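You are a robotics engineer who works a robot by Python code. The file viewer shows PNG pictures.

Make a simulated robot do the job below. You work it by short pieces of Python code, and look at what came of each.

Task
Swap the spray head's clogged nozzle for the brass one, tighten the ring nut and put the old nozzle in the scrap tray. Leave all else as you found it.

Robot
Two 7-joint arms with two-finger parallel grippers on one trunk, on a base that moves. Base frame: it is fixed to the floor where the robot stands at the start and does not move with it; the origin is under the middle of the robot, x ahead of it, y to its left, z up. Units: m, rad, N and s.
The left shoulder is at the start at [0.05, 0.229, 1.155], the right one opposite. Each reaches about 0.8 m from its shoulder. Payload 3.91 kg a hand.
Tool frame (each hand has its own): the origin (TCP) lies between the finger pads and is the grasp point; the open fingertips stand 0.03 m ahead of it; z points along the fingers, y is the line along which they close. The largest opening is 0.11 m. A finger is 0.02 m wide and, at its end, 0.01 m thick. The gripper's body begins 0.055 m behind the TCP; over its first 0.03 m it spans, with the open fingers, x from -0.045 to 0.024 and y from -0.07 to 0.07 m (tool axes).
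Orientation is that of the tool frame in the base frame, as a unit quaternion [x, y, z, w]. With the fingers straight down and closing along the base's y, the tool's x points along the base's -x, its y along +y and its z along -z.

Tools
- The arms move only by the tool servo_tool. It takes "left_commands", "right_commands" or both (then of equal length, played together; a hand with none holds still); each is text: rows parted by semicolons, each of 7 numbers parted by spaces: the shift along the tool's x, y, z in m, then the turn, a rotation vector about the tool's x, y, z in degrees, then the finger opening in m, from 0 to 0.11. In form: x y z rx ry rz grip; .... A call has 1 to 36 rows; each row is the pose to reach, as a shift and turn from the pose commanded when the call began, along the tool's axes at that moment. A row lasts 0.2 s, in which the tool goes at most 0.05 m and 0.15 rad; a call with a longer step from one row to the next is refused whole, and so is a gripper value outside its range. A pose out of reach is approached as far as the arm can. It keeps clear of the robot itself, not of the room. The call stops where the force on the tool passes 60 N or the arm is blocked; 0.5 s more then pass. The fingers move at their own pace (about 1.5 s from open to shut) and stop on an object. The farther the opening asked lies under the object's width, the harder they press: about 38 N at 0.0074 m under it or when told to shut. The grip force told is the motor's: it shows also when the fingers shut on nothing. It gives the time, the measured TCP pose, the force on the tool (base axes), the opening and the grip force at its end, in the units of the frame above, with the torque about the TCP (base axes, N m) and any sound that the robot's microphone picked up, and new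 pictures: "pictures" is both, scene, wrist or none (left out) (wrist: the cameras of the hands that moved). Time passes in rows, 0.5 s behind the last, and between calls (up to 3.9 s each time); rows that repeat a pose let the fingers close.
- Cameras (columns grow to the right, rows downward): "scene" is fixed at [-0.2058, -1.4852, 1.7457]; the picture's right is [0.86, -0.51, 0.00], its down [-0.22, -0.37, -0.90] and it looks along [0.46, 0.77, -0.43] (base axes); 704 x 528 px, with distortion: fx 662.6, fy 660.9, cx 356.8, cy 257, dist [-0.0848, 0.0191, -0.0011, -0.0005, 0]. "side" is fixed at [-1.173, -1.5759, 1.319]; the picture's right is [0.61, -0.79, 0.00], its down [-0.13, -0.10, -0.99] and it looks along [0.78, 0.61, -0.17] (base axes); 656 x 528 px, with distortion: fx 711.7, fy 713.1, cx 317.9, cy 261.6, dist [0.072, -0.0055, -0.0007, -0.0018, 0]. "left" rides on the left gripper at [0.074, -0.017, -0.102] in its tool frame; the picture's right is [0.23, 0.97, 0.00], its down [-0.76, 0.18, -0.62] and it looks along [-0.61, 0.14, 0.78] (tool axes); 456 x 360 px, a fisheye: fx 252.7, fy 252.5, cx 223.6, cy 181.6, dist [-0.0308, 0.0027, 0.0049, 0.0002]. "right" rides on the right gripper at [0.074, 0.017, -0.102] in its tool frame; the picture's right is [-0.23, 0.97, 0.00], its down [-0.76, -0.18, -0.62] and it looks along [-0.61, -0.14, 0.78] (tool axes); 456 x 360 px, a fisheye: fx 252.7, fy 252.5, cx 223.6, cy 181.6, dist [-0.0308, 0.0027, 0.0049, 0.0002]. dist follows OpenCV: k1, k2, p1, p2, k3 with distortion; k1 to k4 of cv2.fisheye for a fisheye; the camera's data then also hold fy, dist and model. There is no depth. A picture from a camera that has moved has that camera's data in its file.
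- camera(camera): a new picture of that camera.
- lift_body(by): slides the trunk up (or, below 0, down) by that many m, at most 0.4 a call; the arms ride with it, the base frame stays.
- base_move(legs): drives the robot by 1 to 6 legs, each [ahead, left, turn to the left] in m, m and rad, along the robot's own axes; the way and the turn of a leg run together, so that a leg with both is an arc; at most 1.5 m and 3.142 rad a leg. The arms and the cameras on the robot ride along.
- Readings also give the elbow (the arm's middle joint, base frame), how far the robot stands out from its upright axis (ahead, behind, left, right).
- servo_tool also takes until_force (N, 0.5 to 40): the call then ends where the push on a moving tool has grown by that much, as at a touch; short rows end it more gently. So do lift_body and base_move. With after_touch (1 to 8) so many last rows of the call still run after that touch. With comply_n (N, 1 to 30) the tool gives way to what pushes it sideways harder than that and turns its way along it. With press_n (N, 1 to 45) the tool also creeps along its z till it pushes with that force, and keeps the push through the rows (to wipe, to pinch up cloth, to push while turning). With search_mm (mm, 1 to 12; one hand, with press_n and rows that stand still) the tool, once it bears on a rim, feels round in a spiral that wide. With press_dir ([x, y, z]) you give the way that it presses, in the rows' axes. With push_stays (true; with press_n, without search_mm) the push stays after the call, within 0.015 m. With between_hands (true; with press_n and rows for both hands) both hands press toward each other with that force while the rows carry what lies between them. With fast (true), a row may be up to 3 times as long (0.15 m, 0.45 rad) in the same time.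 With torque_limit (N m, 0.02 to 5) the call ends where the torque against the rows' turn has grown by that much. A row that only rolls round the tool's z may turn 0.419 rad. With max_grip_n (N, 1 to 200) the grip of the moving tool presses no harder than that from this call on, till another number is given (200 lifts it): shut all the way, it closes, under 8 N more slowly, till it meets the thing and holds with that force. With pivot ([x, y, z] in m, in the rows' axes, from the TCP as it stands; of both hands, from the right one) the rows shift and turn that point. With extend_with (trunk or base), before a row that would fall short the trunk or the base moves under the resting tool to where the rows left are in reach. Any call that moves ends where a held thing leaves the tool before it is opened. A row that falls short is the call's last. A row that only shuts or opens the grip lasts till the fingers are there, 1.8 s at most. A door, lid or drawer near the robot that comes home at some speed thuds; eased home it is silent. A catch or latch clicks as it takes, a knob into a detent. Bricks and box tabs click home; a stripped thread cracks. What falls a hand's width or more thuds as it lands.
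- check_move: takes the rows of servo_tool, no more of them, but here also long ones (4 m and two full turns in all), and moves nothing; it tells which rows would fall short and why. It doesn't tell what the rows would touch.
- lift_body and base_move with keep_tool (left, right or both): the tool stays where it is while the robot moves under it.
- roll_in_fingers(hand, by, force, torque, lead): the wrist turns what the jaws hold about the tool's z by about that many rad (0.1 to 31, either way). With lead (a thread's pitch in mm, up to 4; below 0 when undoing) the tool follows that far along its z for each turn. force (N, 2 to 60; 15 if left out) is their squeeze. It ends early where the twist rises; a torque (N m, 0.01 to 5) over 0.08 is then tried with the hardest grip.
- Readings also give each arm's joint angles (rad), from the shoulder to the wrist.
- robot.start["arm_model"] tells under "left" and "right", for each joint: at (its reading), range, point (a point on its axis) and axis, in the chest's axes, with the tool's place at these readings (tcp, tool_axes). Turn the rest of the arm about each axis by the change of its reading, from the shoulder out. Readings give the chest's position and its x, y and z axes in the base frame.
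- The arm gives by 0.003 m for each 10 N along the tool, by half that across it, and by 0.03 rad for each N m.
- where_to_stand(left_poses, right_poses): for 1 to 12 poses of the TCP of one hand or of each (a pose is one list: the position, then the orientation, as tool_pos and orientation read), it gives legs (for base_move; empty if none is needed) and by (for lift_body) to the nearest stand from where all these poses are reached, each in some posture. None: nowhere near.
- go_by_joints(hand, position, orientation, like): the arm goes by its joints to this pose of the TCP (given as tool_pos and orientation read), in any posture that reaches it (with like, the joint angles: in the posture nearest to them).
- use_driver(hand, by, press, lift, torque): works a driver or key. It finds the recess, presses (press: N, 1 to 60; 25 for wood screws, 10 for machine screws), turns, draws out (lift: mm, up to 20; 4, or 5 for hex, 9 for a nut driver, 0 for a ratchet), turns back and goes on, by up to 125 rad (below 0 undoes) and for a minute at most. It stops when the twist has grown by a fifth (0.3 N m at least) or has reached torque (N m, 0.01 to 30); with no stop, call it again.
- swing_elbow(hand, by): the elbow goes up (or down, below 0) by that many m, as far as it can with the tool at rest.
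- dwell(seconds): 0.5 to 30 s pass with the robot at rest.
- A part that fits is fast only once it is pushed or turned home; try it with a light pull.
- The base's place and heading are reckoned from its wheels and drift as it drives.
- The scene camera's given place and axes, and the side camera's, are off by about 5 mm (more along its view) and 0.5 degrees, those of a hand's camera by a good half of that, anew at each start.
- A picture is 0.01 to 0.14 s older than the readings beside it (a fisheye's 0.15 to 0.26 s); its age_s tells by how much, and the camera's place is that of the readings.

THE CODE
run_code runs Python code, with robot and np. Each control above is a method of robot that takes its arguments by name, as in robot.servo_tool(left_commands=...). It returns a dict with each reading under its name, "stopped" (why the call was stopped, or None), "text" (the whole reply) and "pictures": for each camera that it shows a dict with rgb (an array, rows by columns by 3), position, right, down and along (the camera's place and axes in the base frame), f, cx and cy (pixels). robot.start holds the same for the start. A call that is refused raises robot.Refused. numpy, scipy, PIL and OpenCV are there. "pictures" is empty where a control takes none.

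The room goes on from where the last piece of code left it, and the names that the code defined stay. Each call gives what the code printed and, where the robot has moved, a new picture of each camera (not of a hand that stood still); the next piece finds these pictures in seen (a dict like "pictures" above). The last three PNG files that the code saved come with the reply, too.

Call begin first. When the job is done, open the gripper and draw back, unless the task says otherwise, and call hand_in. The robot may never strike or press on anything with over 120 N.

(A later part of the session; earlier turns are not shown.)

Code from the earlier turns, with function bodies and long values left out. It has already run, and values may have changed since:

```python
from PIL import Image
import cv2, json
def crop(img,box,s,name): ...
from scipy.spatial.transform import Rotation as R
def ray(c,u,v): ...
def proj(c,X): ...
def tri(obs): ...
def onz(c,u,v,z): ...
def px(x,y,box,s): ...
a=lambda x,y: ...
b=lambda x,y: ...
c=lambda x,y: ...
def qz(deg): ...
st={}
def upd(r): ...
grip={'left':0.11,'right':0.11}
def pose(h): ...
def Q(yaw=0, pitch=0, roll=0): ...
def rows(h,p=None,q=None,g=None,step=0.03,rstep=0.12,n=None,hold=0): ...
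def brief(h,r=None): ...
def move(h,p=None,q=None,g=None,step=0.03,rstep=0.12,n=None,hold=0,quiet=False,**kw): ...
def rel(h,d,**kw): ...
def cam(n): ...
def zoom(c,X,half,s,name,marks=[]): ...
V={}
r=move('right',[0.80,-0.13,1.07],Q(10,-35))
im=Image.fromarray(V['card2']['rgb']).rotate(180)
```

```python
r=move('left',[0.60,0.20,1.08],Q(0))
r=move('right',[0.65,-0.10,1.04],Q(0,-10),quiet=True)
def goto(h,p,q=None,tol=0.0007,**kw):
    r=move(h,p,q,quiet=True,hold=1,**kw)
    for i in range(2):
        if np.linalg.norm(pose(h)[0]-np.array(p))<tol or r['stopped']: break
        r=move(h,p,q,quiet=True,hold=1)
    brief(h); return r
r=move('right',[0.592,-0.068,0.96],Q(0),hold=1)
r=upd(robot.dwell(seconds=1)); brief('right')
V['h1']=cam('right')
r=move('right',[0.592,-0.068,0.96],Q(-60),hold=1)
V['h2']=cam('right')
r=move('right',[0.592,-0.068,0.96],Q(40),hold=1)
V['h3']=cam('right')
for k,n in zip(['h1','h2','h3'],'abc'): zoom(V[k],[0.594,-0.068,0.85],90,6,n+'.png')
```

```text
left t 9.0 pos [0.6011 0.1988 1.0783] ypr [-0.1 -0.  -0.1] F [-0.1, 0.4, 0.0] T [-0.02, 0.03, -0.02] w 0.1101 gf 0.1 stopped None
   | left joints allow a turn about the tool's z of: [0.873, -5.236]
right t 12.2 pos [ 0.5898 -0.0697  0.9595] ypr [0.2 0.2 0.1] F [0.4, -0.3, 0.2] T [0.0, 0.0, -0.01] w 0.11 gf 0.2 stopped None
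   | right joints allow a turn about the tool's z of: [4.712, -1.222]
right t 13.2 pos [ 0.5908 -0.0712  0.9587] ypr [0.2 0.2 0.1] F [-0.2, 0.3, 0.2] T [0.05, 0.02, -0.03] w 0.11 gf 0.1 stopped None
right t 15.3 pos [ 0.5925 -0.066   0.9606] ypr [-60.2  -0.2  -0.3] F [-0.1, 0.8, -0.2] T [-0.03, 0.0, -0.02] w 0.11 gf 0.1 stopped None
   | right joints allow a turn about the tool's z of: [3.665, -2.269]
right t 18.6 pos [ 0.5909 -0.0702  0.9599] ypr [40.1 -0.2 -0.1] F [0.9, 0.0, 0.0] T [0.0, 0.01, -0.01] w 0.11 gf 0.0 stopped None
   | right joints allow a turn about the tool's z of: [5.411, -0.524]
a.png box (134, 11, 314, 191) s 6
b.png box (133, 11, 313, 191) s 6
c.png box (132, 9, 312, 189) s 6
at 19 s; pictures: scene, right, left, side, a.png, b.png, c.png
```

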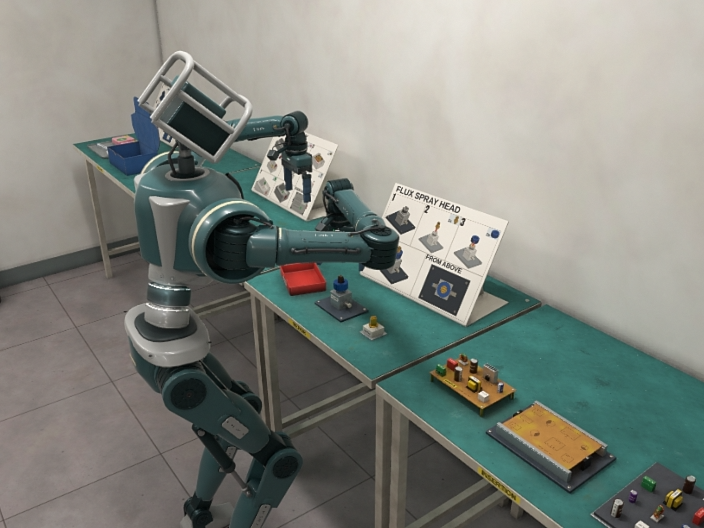

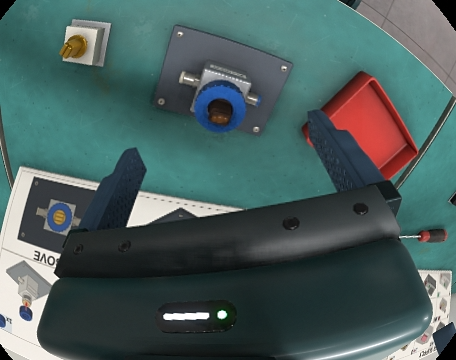

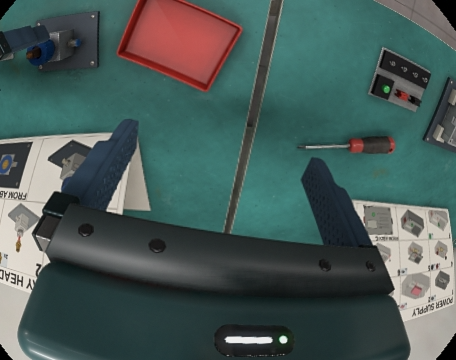

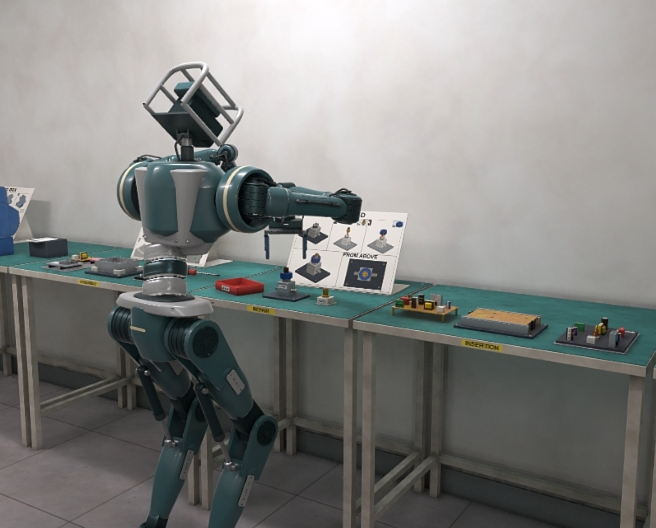

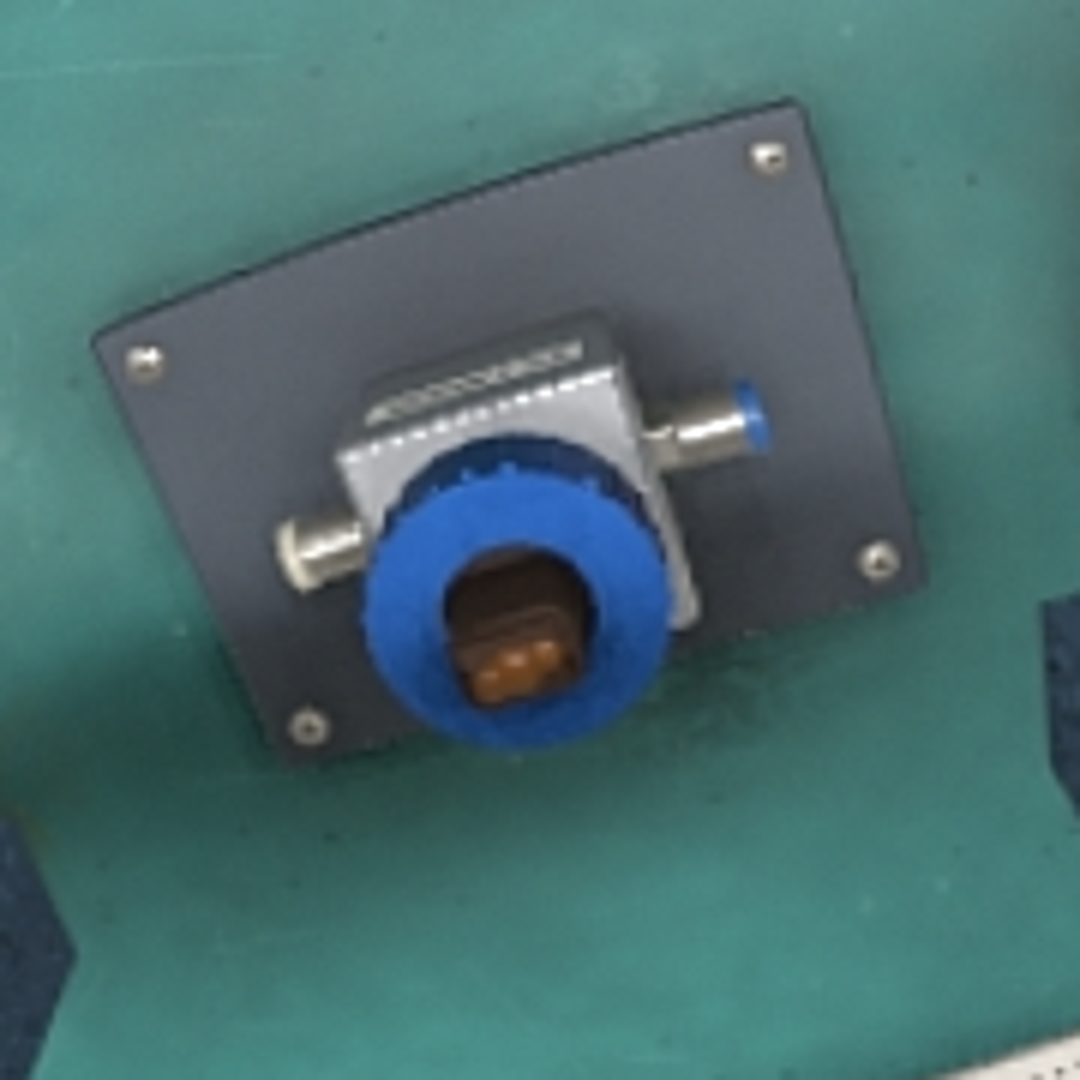

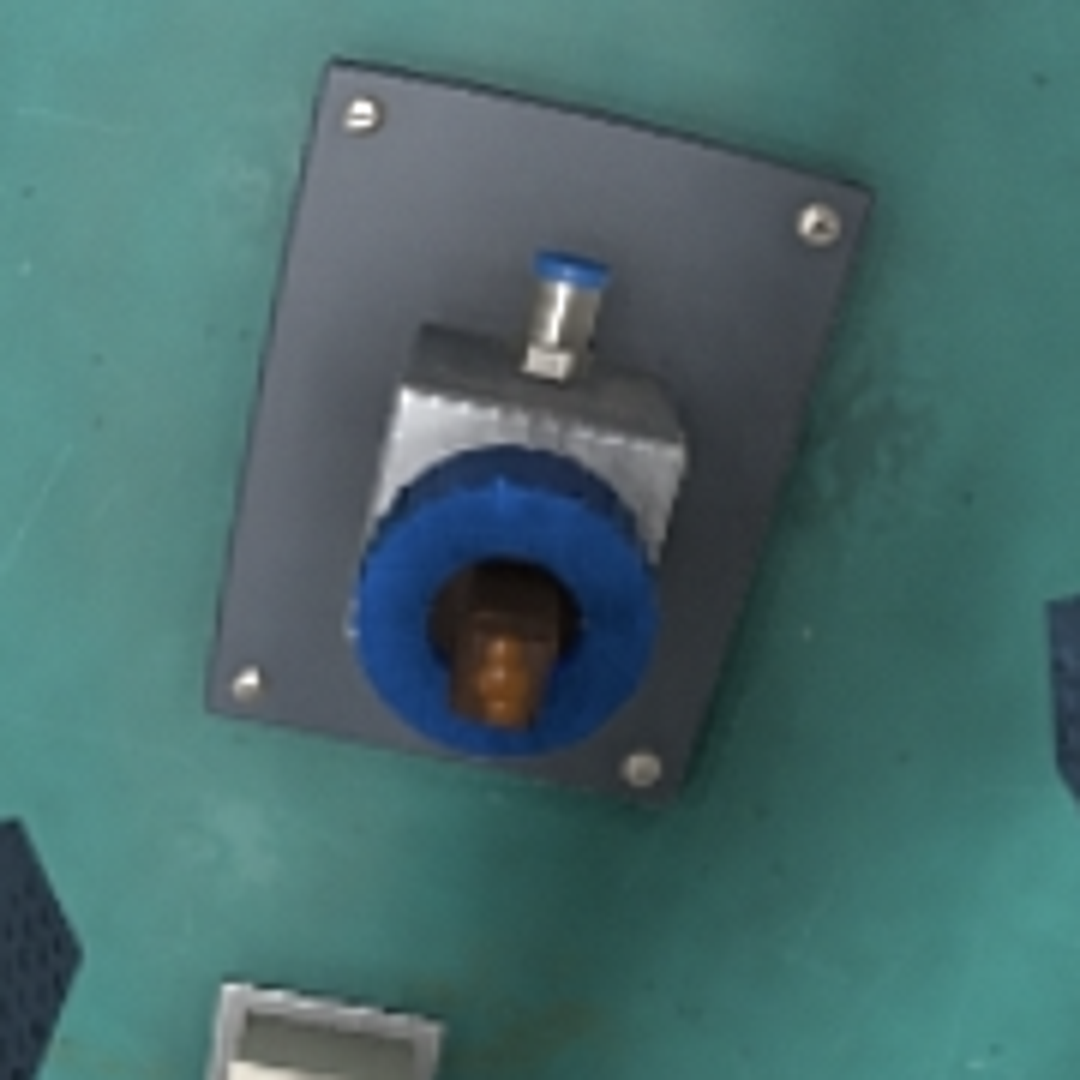

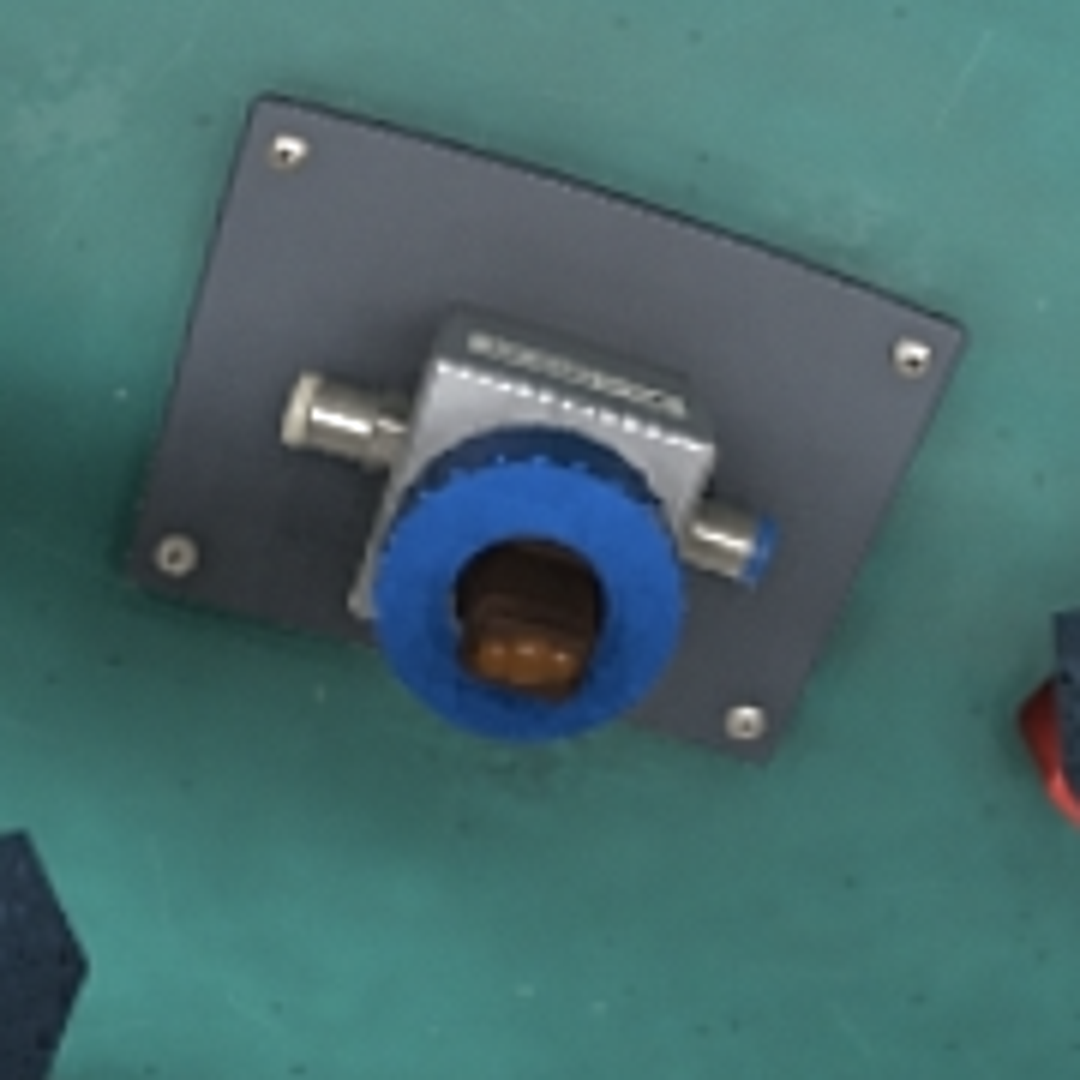

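```python
from scipy.optimize import least_squares
from scipy.spatial import ConvexHull
def corr(c,x):
    M=np.array([c['right'],c['down'],c['along']],float).T
    U,_,Vt=np.linalg.svd(M);M=U@Vt
    M2=M@R.from_rotvec(x[3:6]).as_matrix()
    d=dict(c);d['position']=np.array(c['position'])+M@x[:3];d['right'],d['down'],d['along']=M2.T;return d
def bluehull(c,X,half=45,s=4):
    u,v=proj(c,X)[0];box=(int(u-half),int(v-half),int(u-half)+2*half,int(v-half)+2*half)
    im=np.array(Image.fromarray(c['rgb']).crop(box).resize((2*half*s,2*half*s),Image.BICUBIC)).astype(float)
    sc=(im[...,2]-im[...,0])/(im[...,2]+im[...,0]+10)
    sc2=(im[...,2]-im[...,1])/(im[...,2]+im[...,1]+10)
    m=((sc>0.38)&(sc2>0.12)).astype(np.uint8)
    n,lab,stt,_=cv2.connectedComponentsWithStats(m);k=1+np.argmax(stt[1:,4])
    cs,_=cv2.findContours((lab==k).astype(np.uint8),cv2.RETR_EXTERNAL,cv2.CHAIN_APPROX_NONE)
    p=max(cs,key=len)[:,0,:].astype(float)[::6]
    return (p+.5)/s-.5+np.array(box[:2])
th=np.linspace(0,2*np.pi,72,endpoint=False)
def circ(x,y,z,r): return np.c_[x+r*np.cos(th),y+r*np.sin(th),np.full(len(th),z)]
def sil(c,cy,pts):
    x,y,zt,zb,r=cy
    H=ConvexHull(proj(c,np.r_[circ(x,y,zt,r),circ(x,y,zb,r)])).equations
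    return (pts@H[:,:2].T+H[:,2]).max(1)
def blob(c,u,v,w=3):
    return (u,v)
obs={'h1':[px(*p,(134,11),6) for p in [(145,362),(769,158),(878,562),(309,726)]],
'h2':[px(*p,(133,11),6) for p in [(246,683),(362,116),(818,224),(641,769)]],
'h3':[px(*p,(132,9),6) for p in [(288,151),(911,357),(745,722),(176,554)]]}
Xs=np.array([tri([(V[k],*obs[k][i]) for k in obs])[0] for i in range(4)]);print(Xs,[tri([(V[k],*obs[k][i]) for k in obs])[1] for i in range(4)])
hull={k:bluehull(V[k],[0.594,-0.068,0.885]) for k in ['h1','h2','h3','rb1','r0']}
def res(x):
    out=[x[:3]/0.003,x[3:6]/0.005];X=x[6:18].reshape(4,3)
    for k in obs: out.append(((proj(corr(V[k],x),X)-np.array(obs[k]))/0.4).ravel())
    for k in hull: out.append(sil(corr(V[k],x),x[18:23],hull[k])/1.5)
    return np.concatenate(out)
x0=np.r_[np.zeros(6),Xs.ravel(),0.594,-0.068,0.895,0.875,0.018]
s_=least_squares(res,x0,loss='soft_l1',x_scale=0.001);x=s_.x
print(x[:6].round(4),x[6:18].reshape(4,3).round(4),x[6:18].reshape(4,3).mean(0),x[18:].round(4),s_.cost)
for k in obs: print(k,(proj(corr(V[k],x),x[6:18].reshape(4,3))-np.array(obs[k])).round(2).ravel())
for k in hull: print(k,np.percentile(sil(corr(V[k],x),x[18:23],hull[k]),[5,50,95]).round(2))
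xr=x.copy()
cy=x[18:23]
zoom(corr(V['rb1'],x),[0.592,-0.065,0.875],50,9,'a.png',[circ(cy[0],cy[1],cy[2],cy[4]),circ(cy[0],cy[1],cy[3],cy[4])])
```

```text
[[ 0.5568 -0.1283  0.8097]
 [ 0.5476 -0.0184  0.7964]
 [ 0.6236 -0.0126  0.8074]
 [ 0.6292 -0.1189  0.8191]] [[0.0007, 0.0063, 0.0058], [0.0016, 0.0022, 0.001], [0.0011, 0.0004, 0.0009], [0.001, 0.0033, 0.0036]]
[ 0.0032 -0.0035 -0.0025  0.0042 -0.0027  0.0098] [[ 0.5572 -0.1342  0.7756]
 [ 0.5465 -0.0119  0.7816]
 [ 0.629  -0.006   0.7861]
 [ 0.6325 -0.1209  0.799 ]] [ 0.59132684 -0.06824688  0.78558885] [ 0.5912 -0.0685  0.87    0.8582  0.0204] 433.6602127502788
h1 [ 0.03  0.1  -0.35 -0.29 -0.09 -0.   -0.05  0.24]
h2 [ 5.42  0.59 -0.06 -0.18 -0.57 -2.04  0.38  0.27]
h3 [ 0.77 -2.14 -0.13  3.07 -2.77  2.17  0.76 -1.61]
h1 [-1.14  0.47  1.45]
h2 [-1.12 -0.18  1.17]
h3 [-0.97  0.02  1.68]
rb1 [-17.09  -0.24   3.76]
r0 [-10.55  -0.31   1.52]
a.png box (371, 65, 471, 165) s 9
at 19 s; pictures: a.png
```

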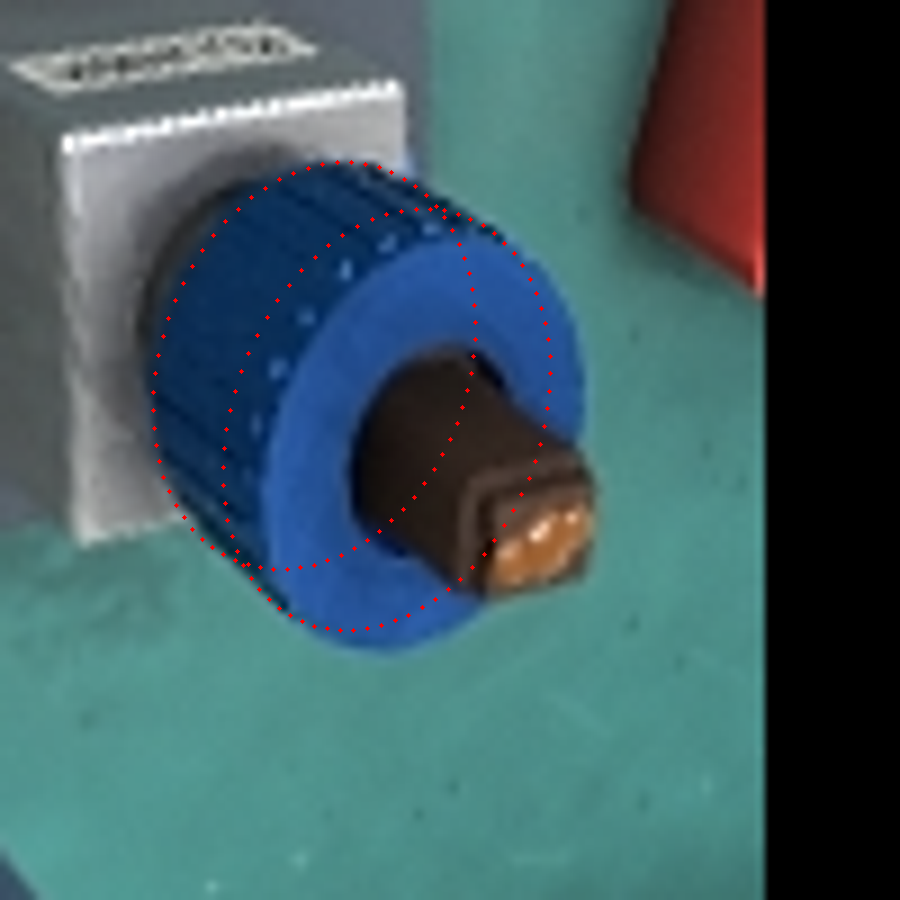

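```python
for k in ['h1','h2','h3','rb1']: print(k,{a_:b_ for a_,b_ in V[k].items() if a_ in('position','right','down','along','age_s','f','cx','cy','dist')})
for k in obs:
    Y=np.array([onz(V[k],*p,0.815) for p in obs[k]]);print(k,Y[:,:2].tolist(),Y.mean(0),np.linalg.norm(Y-np.roll(Y,1,0),axis=1).round(4),np.linalg.norm(Y[0]-Y[2]),np.linalg.norm(Y[1]-Y[3]))
r=upd(robot.dwell(seconds=1));brief('right')
c4=cam('right');print(c4['position'],c4['along'],c4['right'])
zoom(c4,[0.594,-0.068,0.85],90,6,'a.png')
print(r['text'])
```

```text
h1 {'position': array([ 0.5181, -0.0519,  1.062 ]), 'right': array([0.2272, 0.9739, 0.003 ]), 'down': array([ 0.7638, -0.1801,  0.6197]), 'along': array([ 0.6041, -0.1385, -0.7848]), 'f': 252.7, 'cx': 223.6, 'cy': 181.6, 'dist': array([-0.0308,  0.0027,  0.0049,  0.0002]), 'age_s': 0.204}
h2 {'position': array([0.5715, 0.0091, 1.0642]), 'right': array([ 0.9576,  0.2879, -0.0046]), 'down': array([ 0.2272, -0.7455,  0.6265]), 'along': array([ 0.1769, -0.6011, -0.7793]), 'f': 252.7, 'cx': 223.6, 'cy': 181.6, 'dist': array([-0.0308,  0.0027,  0.0049,  0.0002]), 'age_s': 0.203}
h3 {'position': array([ 0.5251, -0.1017,  1.0616]), 'right': array([-0.4528,  0.8916, -0.0023]), 'down': array([0.695 , 0.3546, 0.6254]), 'along': array([ 0.5584,  0.2817, -0.7803]), 'f': 252.7, 'cx': 223.6, 'cy': 181.6, 'dist': array([-0.0308,  0.0027,  0.0049,  0.0002]), 'age_s': 0.201}
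rb1 {'position': array([ 0.512 , -0.2052,  1.019 ]), 'right': array([ 2.289e-01,  9.734e-01, -8.000e-04]), 'down': array([ 0.7626, -0.1788,  0.6216]), 'along': array([ 0.605 , -0.143 , -0.7834]), 'f': 252.7, 'cx': 223.6, 'cy': 181.6, 'dist': array([-0.0308,  0.0027,  0.0049,  0.0002]), 'age_s': 0.192}
h1 [[0.5563, -0.1274], [0.547, -0.0209], [0.6211, -0.0145], [0.6303, -0.1207]] [ 0.588675 -0.070875  0.815   ] [0.0743 0.1069 0.0744 0.1066] 0.13017469032035375 0.12999588455024255
h2 [[0.552, -0.1217], [0.5475, -0.0156], [0.6222, -0.0115], [0.6273, -0.1187]] [ 0.58725  -0.066875  0.815   ] [0.0754 0.1062 0.0748 0.1073] 0.13066016990651738 0.13037503595397393
h3 [[0.5613, -0.1304], [0.5464, -0.0252], [0.6199, -0.0148], [0.6348, -0.1202]] [ 0.5906  -0.07265  0.815  ] [0.0742 0.1062 0.0742 0.1064] 0.1296044752313746 0.129767330249181
right t 19.6 pos [ 0.5909 -0.0702  0.96  ] ypr [39.9 -0.2 -0.1] F [0.1, -0.9, 0.9] T [0.01, 0.01, 0.01] w 0.11 gf 0.1 stopped None
[ 0.5245 -0.102   1.0616] [ 0.5582  0.281  -0.7808] [-4.501e-01  8.929e-01 -4.000e-04]
a.png box (132, 9, 312, 189) s 6
t: 19.6
left_tool_pos: [0.6013, 0.1987, 1.0783]
left_orientation: [0.0, 1.0, 0.0, -0.001]
left_wrist_force: [0.7, 1.0, -0.5]
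left_mean force: [0.05, 0.04, 0.18]
left_torque: [-0.05, -0.02, 0.0]
left_gripper_width: 0.1101
left_grasp_force: 0.0
left_joint angles: [1.799, 0.929, -1.487, 1.906, -1.349, 1.775, -2.135]
left_elbow: [0.4307, 0.4368, 1.2039]
right_tool_pos: [0.5909, -0.0702, 0.96]
right_orientation: [-0.341, 0.94, 0.0, 0.002]
right_wrist_force: [0.1, -0.9, 0.9]
right_mean force: [0.01, 0.04, 0.23]
right_torque: [0.01, 0.01, 0.01]
right_gripper_width: 0.11
right_grasp_force: 0.1
right_joint angles: [1.435, 0.398, -1.438, 1.822, -1.677, 1.676, -2.429]
right_elbow: [0.5228, -0.3615, 1.1191]
trunk travel left (down, up): [-0.377, 0.126]
robot x, y, heading: [0.1826, -0.0328, -0.004]
stands out: [0.466, 0.295, 0.529, 0.388]
chest position: [0.1821, -0.0298, 1.157]
chest axes: [[1.0, -0.0012, 0.0], [0.0012, 1.0, 0.0], [0.0, 0.0, 1.0]]
at 20 s; pictures: scene, side, a.png
```

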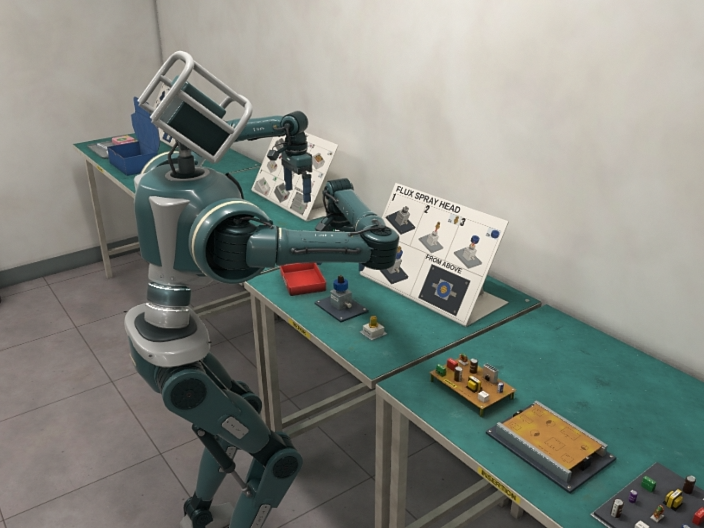

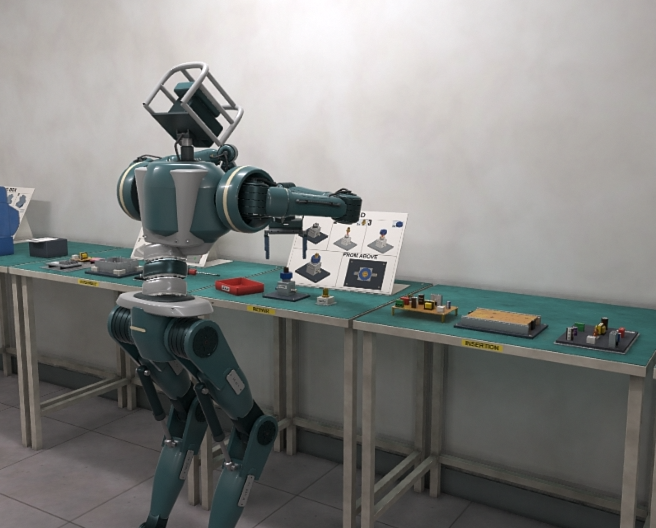

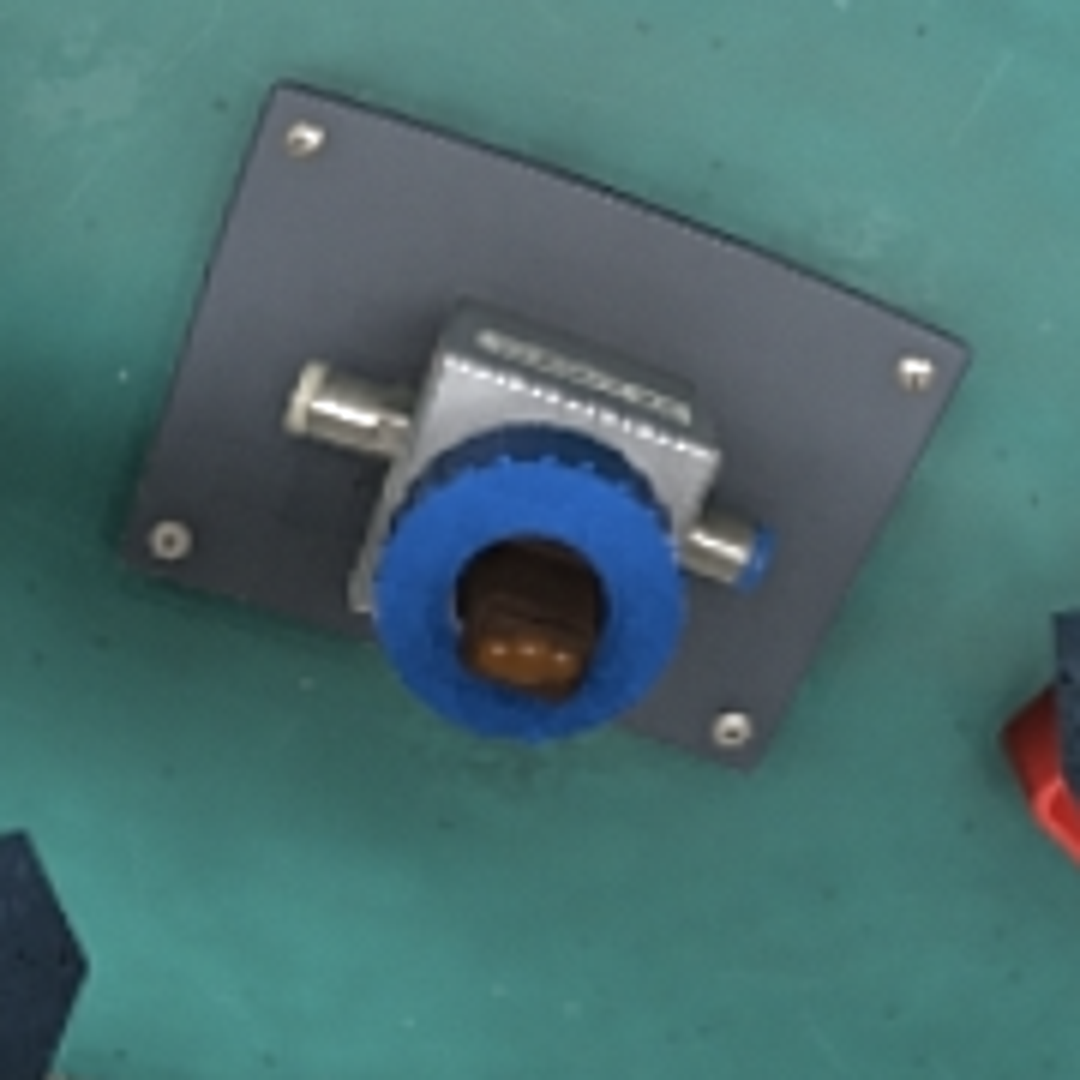

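```python
cmd={'right':(np.array([0.5915,-0.0695,0.960]),Q(40)),'left':(np.array([0.601,0.199,1.079]),Q(0))}
errs={'left':[],'right':[]}
def rows(h,p=None,q=None,g=None,step=0.03,rstep=0.12,n=None,hold=0):
    p0,q0=cmd[h]
    p=p0 if p is None else np.array(p,float); q=q0 if q is None else q
    g=grip[h] if g is None else g
    d=q0.inv().apply(p-p0); rv=(q0.inv()*q).as_rotvec()
    if n is None: n=int(max(1,np.ceil(np.linalg.norm(d)/step),np.ceil(np.linalg.norm(rv)/rstep)))
    out=[' '.join('%.5f'%x for x in [*(d*i/n),*np.degrees(rv*i/n),g]) for i in list(range(1,n+1))+[n]*hold]
    return out,p,q
def move(h,p=None,q=None,g=None,step=0.03,rstep=0.12,n=None,hold=0,quiet=False,**kw):
    rs,p,q=rows(h,p,q,g,step,rstep,n,hold)
    if g is not None: grip[h]=g
    r=upd(robot.servo_tool(**{h+'_commands':'; '.join(rs)},**kw))
    cmd[h]=(p,q)
    if r['stopped'] or 'press_n' in kw or 'comply_n' in kw: cmd[h]=pose(h)
    if not quiet or r['stopped']: brief(h)
    return r
def rel(h,d,**kw): return move(h,cmd[h][0]+np.array(d),**kw)
def err(h):
    p,q=pose(h); return np.r_[(p-cmd[h][0])*1000,np.degrees((q*cmd[h][1].inv()).as_rotvec())]
def settle(h,s=0.8,show=True):
    upd(robot.dwell(seconds=s)); e=err(h); errs[h].append(e)
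    if show: print(h,'cmd',cmd[h][0].round(4),'err mm/deg',e.round(2),'meanF',st.get(h+'_mean force'),'T',st[h+'_torque'],'w',st[h+'_gripper_width'])
def snap(h,name):
    settle(h); c=cam(h); c=dict(c); c['cmd']=cmd[h]; c['meas']=pose(h); V[name]=c; return c
snap('right','h3')
move('right',[0.592,-0.068,0.96],Q(-60),quiet=True); snap('right','h2')
move('right',[0.592,-0.068,0.96],Q(0),quiet=True); snap('right','h1')
move('right',[0.585,-0.085,0.955],Q(0,-35),quiet=True); snap('right','h4')
move('right',[0.592,-0.17,0.95],Q(0,0),quiet=True); snap('right','h5')
move('right',[0.596,-0.226,0.905],Q(0,0),quiet=True); snap('right','h6')
def sheet(keys,X,half,s,name,cols=3,x=None,marks=[]):
    ims=[];
    for k in keys:
        c=V[k] if x is None else corr(V[k],x)
        V[k]['box']=zoom(c,X,half,s,'tmp.jpg',marks); ims.append(Image.open('tmp.jpg').copy())
    w=2*half*s; o=Image.new('RGB',(w*min(cols,len(ims)),w*((len(ims)+cols-1)//cols)))
    for i,im in enumerate(ims): o.paste(im,(w*(i%cols),w*(i//cols)))
    o.save(name)
sheet(['h1','h2','h3','h4','h5','h6'],[0.592,-0.068,0.84],85,3,'a.png')
```

```text
right cmd [ 0.5915 -0.0695  0.96  ] err mm/deg [-0.6  -0.6   0.    0.08 -0.22 -0.12] meanF [0.04, 0.18, 0.09] T [0.03, 0.01, -0.02] w 0.11
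right cmd [ 0.592 -0.068  0.96 ] err mm/deg [ 2.5   0.   -1.1   0.11  0.2  -0.16] meanF [-0.21, -0.15, -0.03] T [0.01, -0.05, 0.02] w 0.11
right cmd [ 0.592 -0.068  0.96 ] err mm/deg [ 0.5  -0.6  -1.1   0.11  0.   -0.11] meanF [-0.19, 0.07, 0.01] T [-0.04, 0.01, -0.04] w 0.11
right cmd [ 0.585 -0.085  0.955] err mm/deg [ 0.8   1.2  -0.9   0.36 -0.02 -0.01] meanF [-0.23, 0.04, -0.08] T [0.01, 0.02, 0.01] w 0.11
right cmd [ 0.592 -0.17   0.95 ] err mm/deg [ 1.7  -0.4  -1.1   0.46 -0.23  0.23] meanF [-0.14, -0.17, 0.24] T [-0.01, 0.02, -0.02] w 0.11
right cmd [ 0.596 -0.226  0.905] err mm/deg [ 1.5  -2.1  -0.7   0.46 -0.23  0.23] meanF [-0.33, -0.19, 0.08] T [0.0, 0.01, -0.01] w 0.11
tmp.jpg box (136, 8, 306, 178) s 3
tmp.jpg box (136, 10, 306, 180) s 3
tmp.jpg box (138, 9, 308, 179) s 3
tmp.jpg box (138, -55, 308, 115) s 3
tmp.jpg box (245, -6, 415, 164) s 3
tmp.jpg box (325, 2, 495, 172) s 3
at 34 s; pictures: scene, right, side, a.png
```

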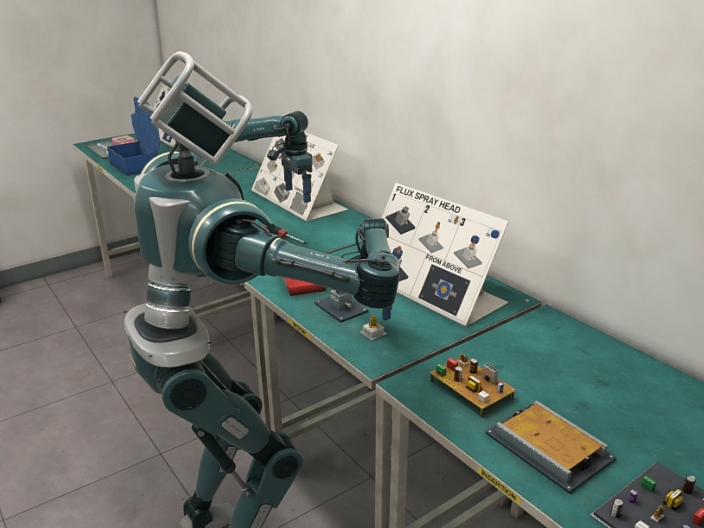

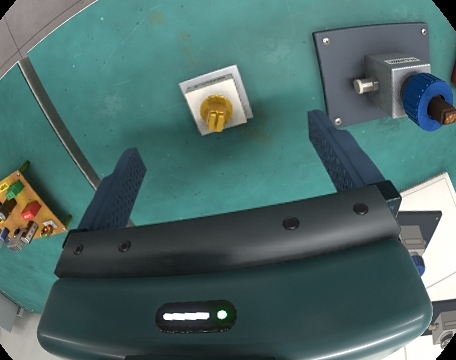

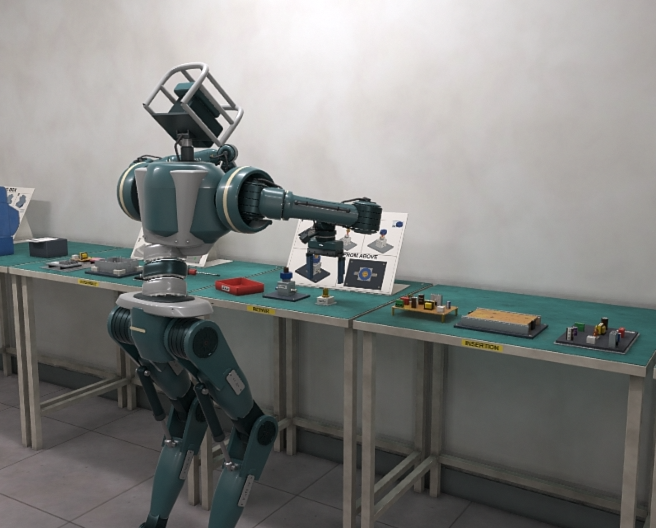

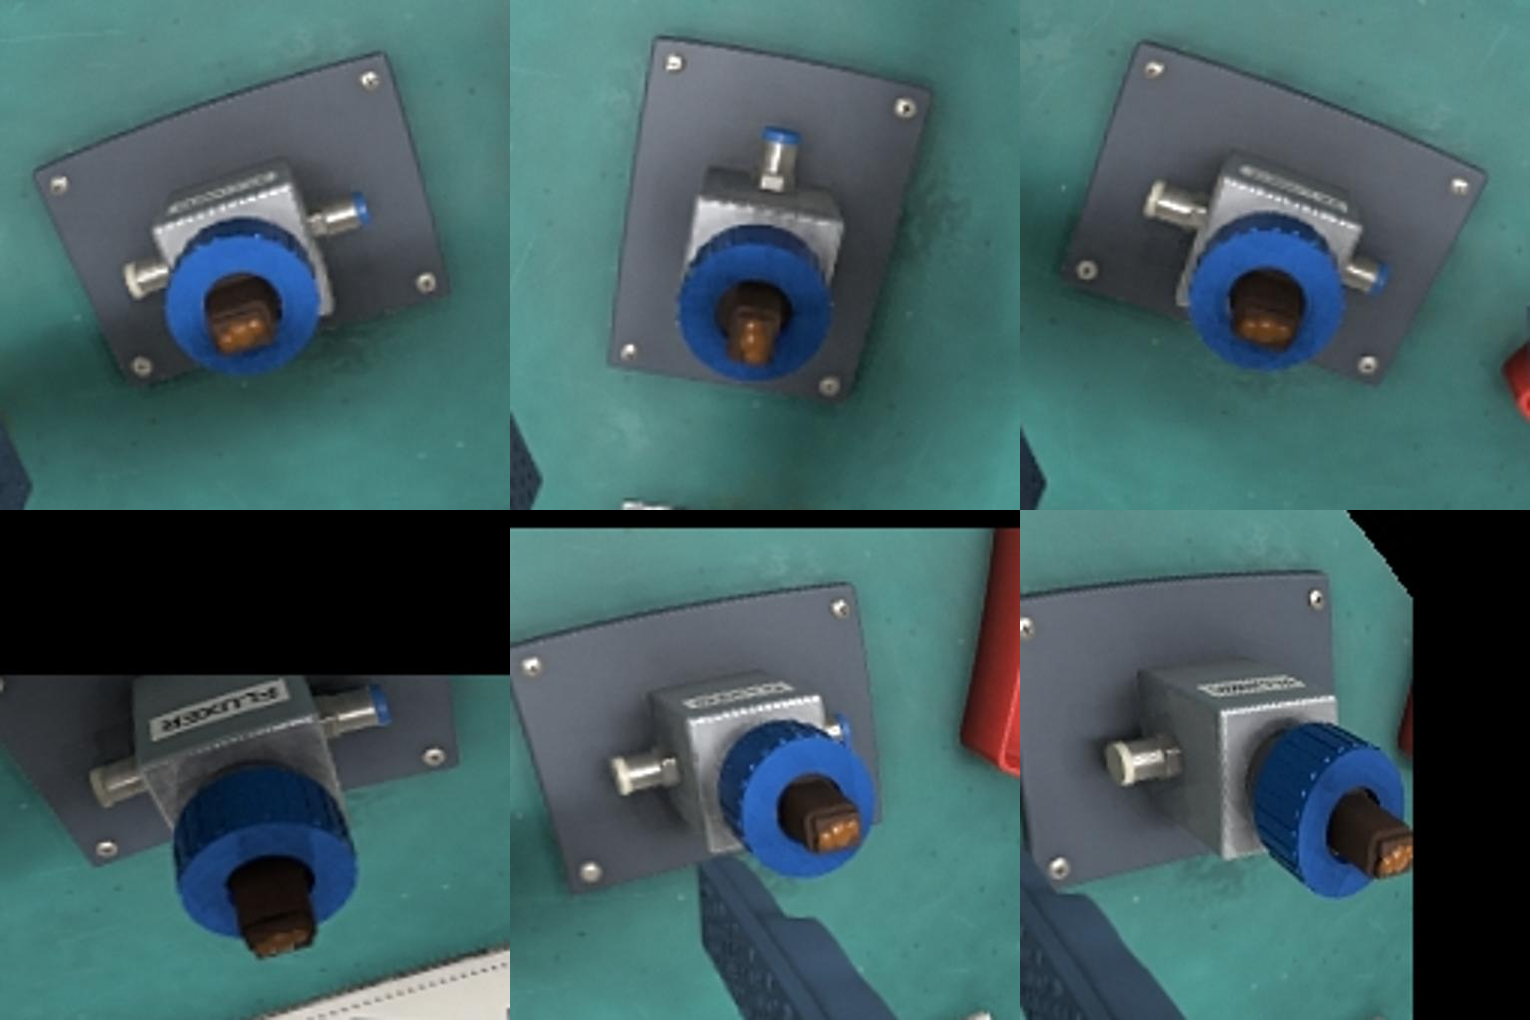

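```python
def mount(keys):
    ps=[];rs=[]
    for k in keys:
        c=V[k];p,q=c['meas'];M=R.from_matrix(np.array([c['right'],c['down'],c['along']]).T)
        ps.append(q.inv().apply(np.array(c['position'])-p));rs.append((q.inv()*M).as_quat())
    return np.mean(ps,0),R.from_quat(rs).mean()
MT={'right':mount(['h1','h2','h3','h4','h5','h6'])};print(MT['right'][0],MT['right'][1].as_matrix().T)
def mk(h,c,x,d=np.zeros(6)):
    p,q=c['cmd'];p=p+d[:3];q=R.from_rotvec(d[3:])*q
    mp,mq=MT[h];o=dict(c);o['position']=p+q.apply(mp+x[:3]);o['right'],o['down'],o['along']=(q*mq*R.from_rotvec(x[3:6])).as_matrix().T;return o
def sp(k,x,y,keys=['h1','h2','h3','h4','h5','h6'],w=510,s=3):
    i=keys.index(k);return px(x-w*(i%3),y-w*(i//3),V[k]['box'],s)
# ids: 0-3 screws FR FL BL BR ; 4-7 block top corners FR FL BL BR
O={'h1':{0:(58,184),1:(369,80),2:(426,283),3:(141,367),4:(153,226),5:(294,185),6:(334,313)},
'h2':{0:(628,351),1:(674,63),2:(905,107),3:(828,385),5:(696,197),6:(843,220)},
'h3':{0:(1153,68),1:(1459,186),2:(1367,364),3:(1086,270),4:(1223,174),5:(1362,227),7:(1176,303)},
'h4':{2:(434,757),3:(106,848),4:(136,759),5:(323,722)},
'h5':{0:(531,666),1:(840,607),3:(590,872),4:(686,717),5:(820,695),7:(707,852)},
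'h6':{0:(1025,627),1:(1316,598),3:(1059,867),4:(1220,711),5:(1335,696),7:(1223,858)}}
O={k:{i:sp(k,*p) for i,p in o.items()} for k,o in O.items()}
def bluehull(c,X,half=45,s=4):
    u,v=proj(c,X)[0];box=(int(u-half),int(v-half),int(u-half)+2*half,int(v-half)+2*half)
    im=np.array(Image.fromarray(c['rgb']).crop(box).resize((2*half*s,2*half*s),Image.BICUBIC)).astype(float)
    sc=(im[...,2]-im[...,0])/(im[...,2]+im[...,0]+10)
    sc2=(im[...,2]-im[...,1])/(im[...,2]+im[...,1]+10)
    m=((sc>0.38)&(sc2>0.12)).astype(np.uint8)
    n,lab,stt,_=cv2.connectedComponentsWithStats(m);k=1+np.argmax(stt[1:,4])
    cs,_=cv2.findContours((lab==k).astype(np.uint8),cv2.RETR_EXTERNAL,cv2.CHAIN_APPROX_NONE)
    p=max(cs,key=len)[:,0,:].astype(float)
    H=ConvexHull(p).equations; p=p[(p@H[:,:2].T+H[:,2]).max(1)>-2][::8]
    return (p+.5)/s-.5+np.array(box[:2])
hull={k:bluehull(V[k],[0.594,-0.068,0.885]) for k in O}
def model(g):
    x,y,yaw,zs,a_,b_,zb,w=g[:8]
    Rz=R.from_euler('z',yaw)
    L=np.array([[-a_,-b_,zs],[-a_,b_,zs],[a_,b_,zs],[a_,-b_,zs],[-w,-w,zb],[-w,w,zb],[w,w,zb],[w,-w,zb]])
    return Rz.apply(L)+[x,y,0]
keys=list(O)
def res(x):
    out=[x[:3]/0.003,x[3:6]/0.005];g=x[6:17];X=model(g)
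    for j,k in enumerate(keys):
        d=x[17+6*j:23+6*j];c=mk('right',V[k],x,d);ids=list(O[k])
        out+=[d[:3]/0.0006,d[3:]/0.002,((proj(c,X[ids])-np.array([O[k][i] for i in ids]))/0.4).ravel(),sil(c,[g[0],g[1],*g[8:11]],hull[k])/2]
    return np.concatenate(out)
x0=np.r_[np.zeros(6),0.591,-0.068,0.09,0.815,0.037,0.053,0.86,0.02,0.89,0.87,0.018,np.zeros(36)]
s_=least_squares(res,x0,loss='soft_l1',x_scale=0.001);x=s_.x;xr=x[:6].copy();G=x[6:17].copy()
cov=np.linalg.inv(s_.jac.T@s_.jac)
print('cam',x[:6].round(4),'\ngeom',G.round(4),np.degrees(G[2]),'\nsd',np.sqrt(np.diag(cov))[:17].round(4),s_.cost)
for j,k in enumerate(keys):
    d=x[17+6*j:23+6*j];c=mk('right',V[k],x,d);ids=list(O[k]);V[k+'c']=c
    print(k,(d*1000).round(1),np.abs(proj(c,model(G)[ids])-np.array([O[k][i] for i in ids])).max().round(2),np.percentile(sil(c,[G[0],G[1],*G[8:11]],hull[k]),[5,50,95]).round(2))
sheet([k+'c' for k in keys],[0.592,-0.068,0.875],50,5,'a.png',marks=[model(G),circ(G[0],G[1],G[8],G[10])[::2],circ(G[0],G[1],G[9],G[10])[::2]])
```

```text
[ 0.07306193  0.01832554 -0.10290253] [[-2.27415733e-01  9.73797682e-01 -3.99771311e-04]
 [-7.62019062e-01 -1.78213611e-01 -6.22548679e-01]
 [-6.06307705e-01 -1.41272731e-01  7.82580975e-01]]
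cam [ 0.0022  0.0005 -0.0028 -0.007   0.0037  0.0066] 
geom [ 0.5899 -0.0711  0.0855  0.8099  0.0388  0.0553  0.8537  0.0212  0.8848
  0.8663  0.0193] 4.897313260722885 
sd [0.001  0.0008 0.0016 0.0031 0.0031 0.0032 0.0006 0.0006 0.004  0.0017
 0.0003 0.0004 0.0016 0.0002 0.0015 0.0015 0.0002] 64.71116089990309
h1 [-0.2 -0.4 -0.1 -0.2 -0.   0.4] 1.2 [-1.54 -0.08  0.71]
h2 [-0.  -0.1  0.3  0.1 -0.1 -0.5] 1.19 [-2.34 -0.28  0.62]
h3 [ 0.  -0.  -0.1 -0.1 -1.4 -1. ] 0.46 [-2.34 -0.03  0.6 ]
h4 [-0.   0.4 -0.5 -0.1  1.3  0.9] 3.22 [-0.55  0.19  0.95]
h5 [ 0.4  1.2 -0.   1.  -1.1 -0. ] 1.39 [-0.77  0.13  0.76]
h6 [-0.1 -0.5  0.5  0.2 -0.1  0.1] 0.63 [-0.15  0.4   0.86]
tmp.jpg box (171, 58, 271, 158) s 5
tmp.jpg box (170, 57, 270, 157) s 5
tmp.jpg box (172, 59, 272, 159) s 5
tmp.jpg box (180, 10, 280, 110) s 5
tmp.jpg box (293, 41, 393, 141) s 5
tmp.jpg box (380, 53, 480, 153) s 5
at 34 s; pictures: a.png
```

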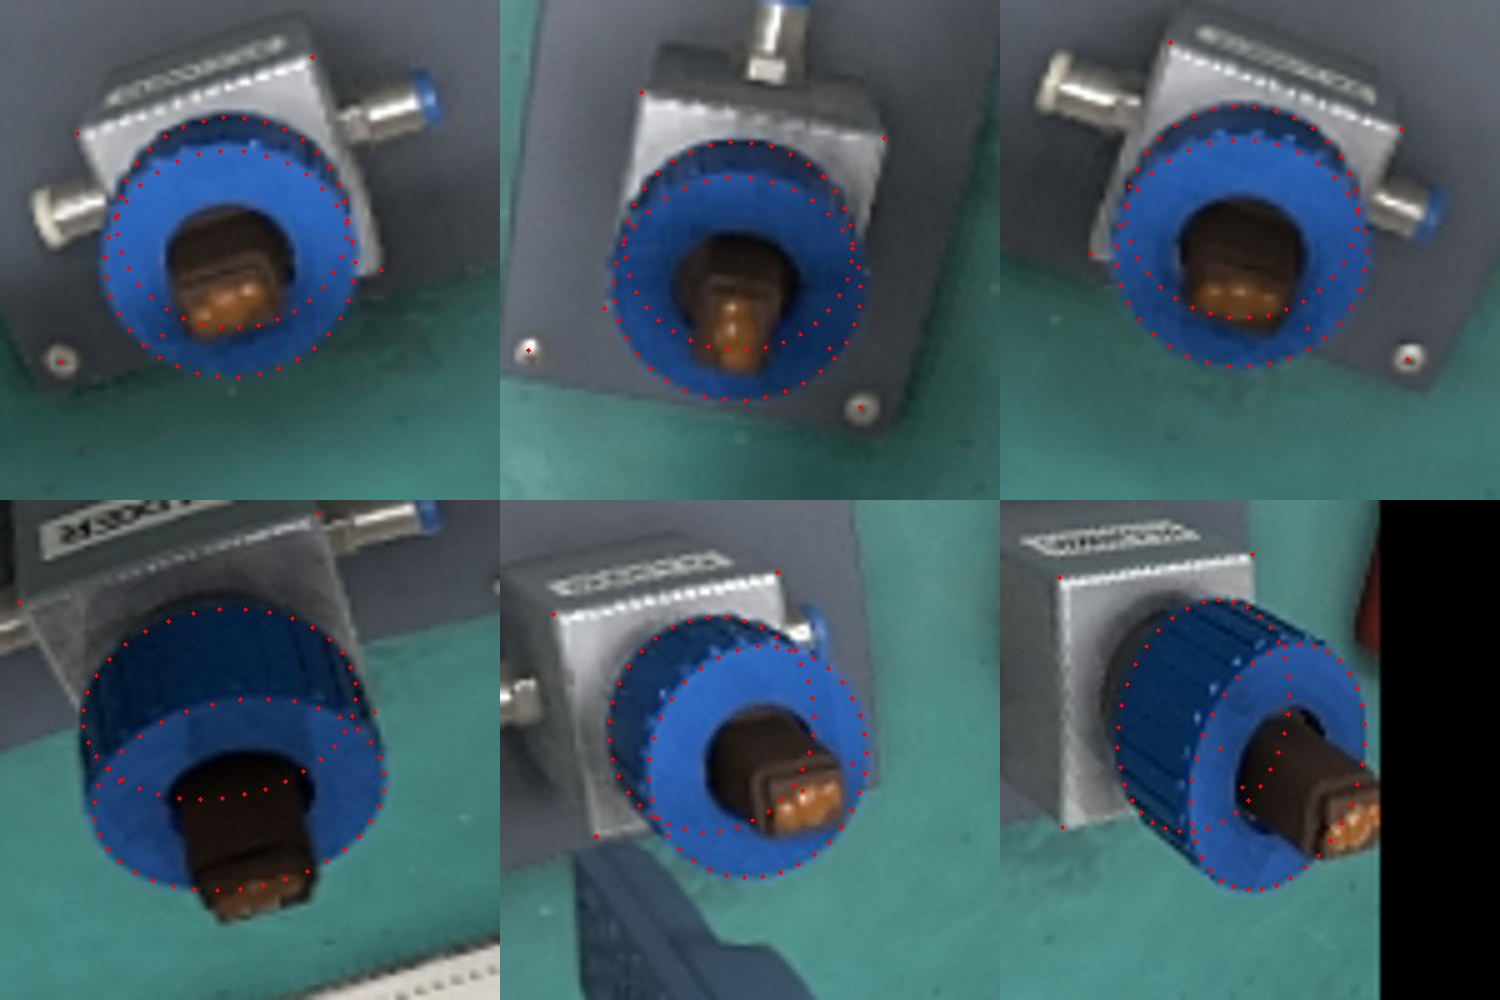

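```python
V['b1']=V['h6']
move('right',[0.596,-0.23,0.915],Q(-70),quiet=True); snap('right','b2')
move('right',[0.596,-0.23,0.915],Q(30),quiet=True); snap('right','b3')
move('right',[0.57,-0.245,0.895],Q(0,-35),quiet=True); snap('right','b4')
for k in ['b1','b2','b3','b4']: V[k+'c']=mk('right',V[k],xr)
sheet(['b1c','b2c','b3c','b4c'],[0.596,-0.231,0.83],45,7,'a.png',cols=2)
```

```text
right cmd [ 0.596 -0.23   0.915] err mm/deg [ 1.    0.4   0.2   0.22 -0.29  0.04] meanF [0.13, 0.12, 0.22] T [0.0, -0.02, 0.0] w 0.11
right cmd [ 0.596 -0.23   0.915] err mm/deg [ 0.9   0.2   0.2   0.36 -0.02 -0.2 ] meanF [0.08, -0.05, -0.07] T [-0.02, 0.02, 0.0] w 0.11
right cmd [ 0.57  -0.245  0.895] err mm/deg [ 1.1   0.5  -1.3   0.29  0.09 -0.15] meanF [0.06, -0.14, -0.01] T [0.0, -0.01, -0.01] w 0.11
tmp.jpg box (169, 69, 259, 159) s 7
tmp.jpg box (175, 64, 265, 154) s 7
tmp.jpg box (174, 62, 264, 152) s 7
tmp.jpg box (189, 47, 279, 137) s 7
at 44 s; pictures: scene, right, side, a.png
```

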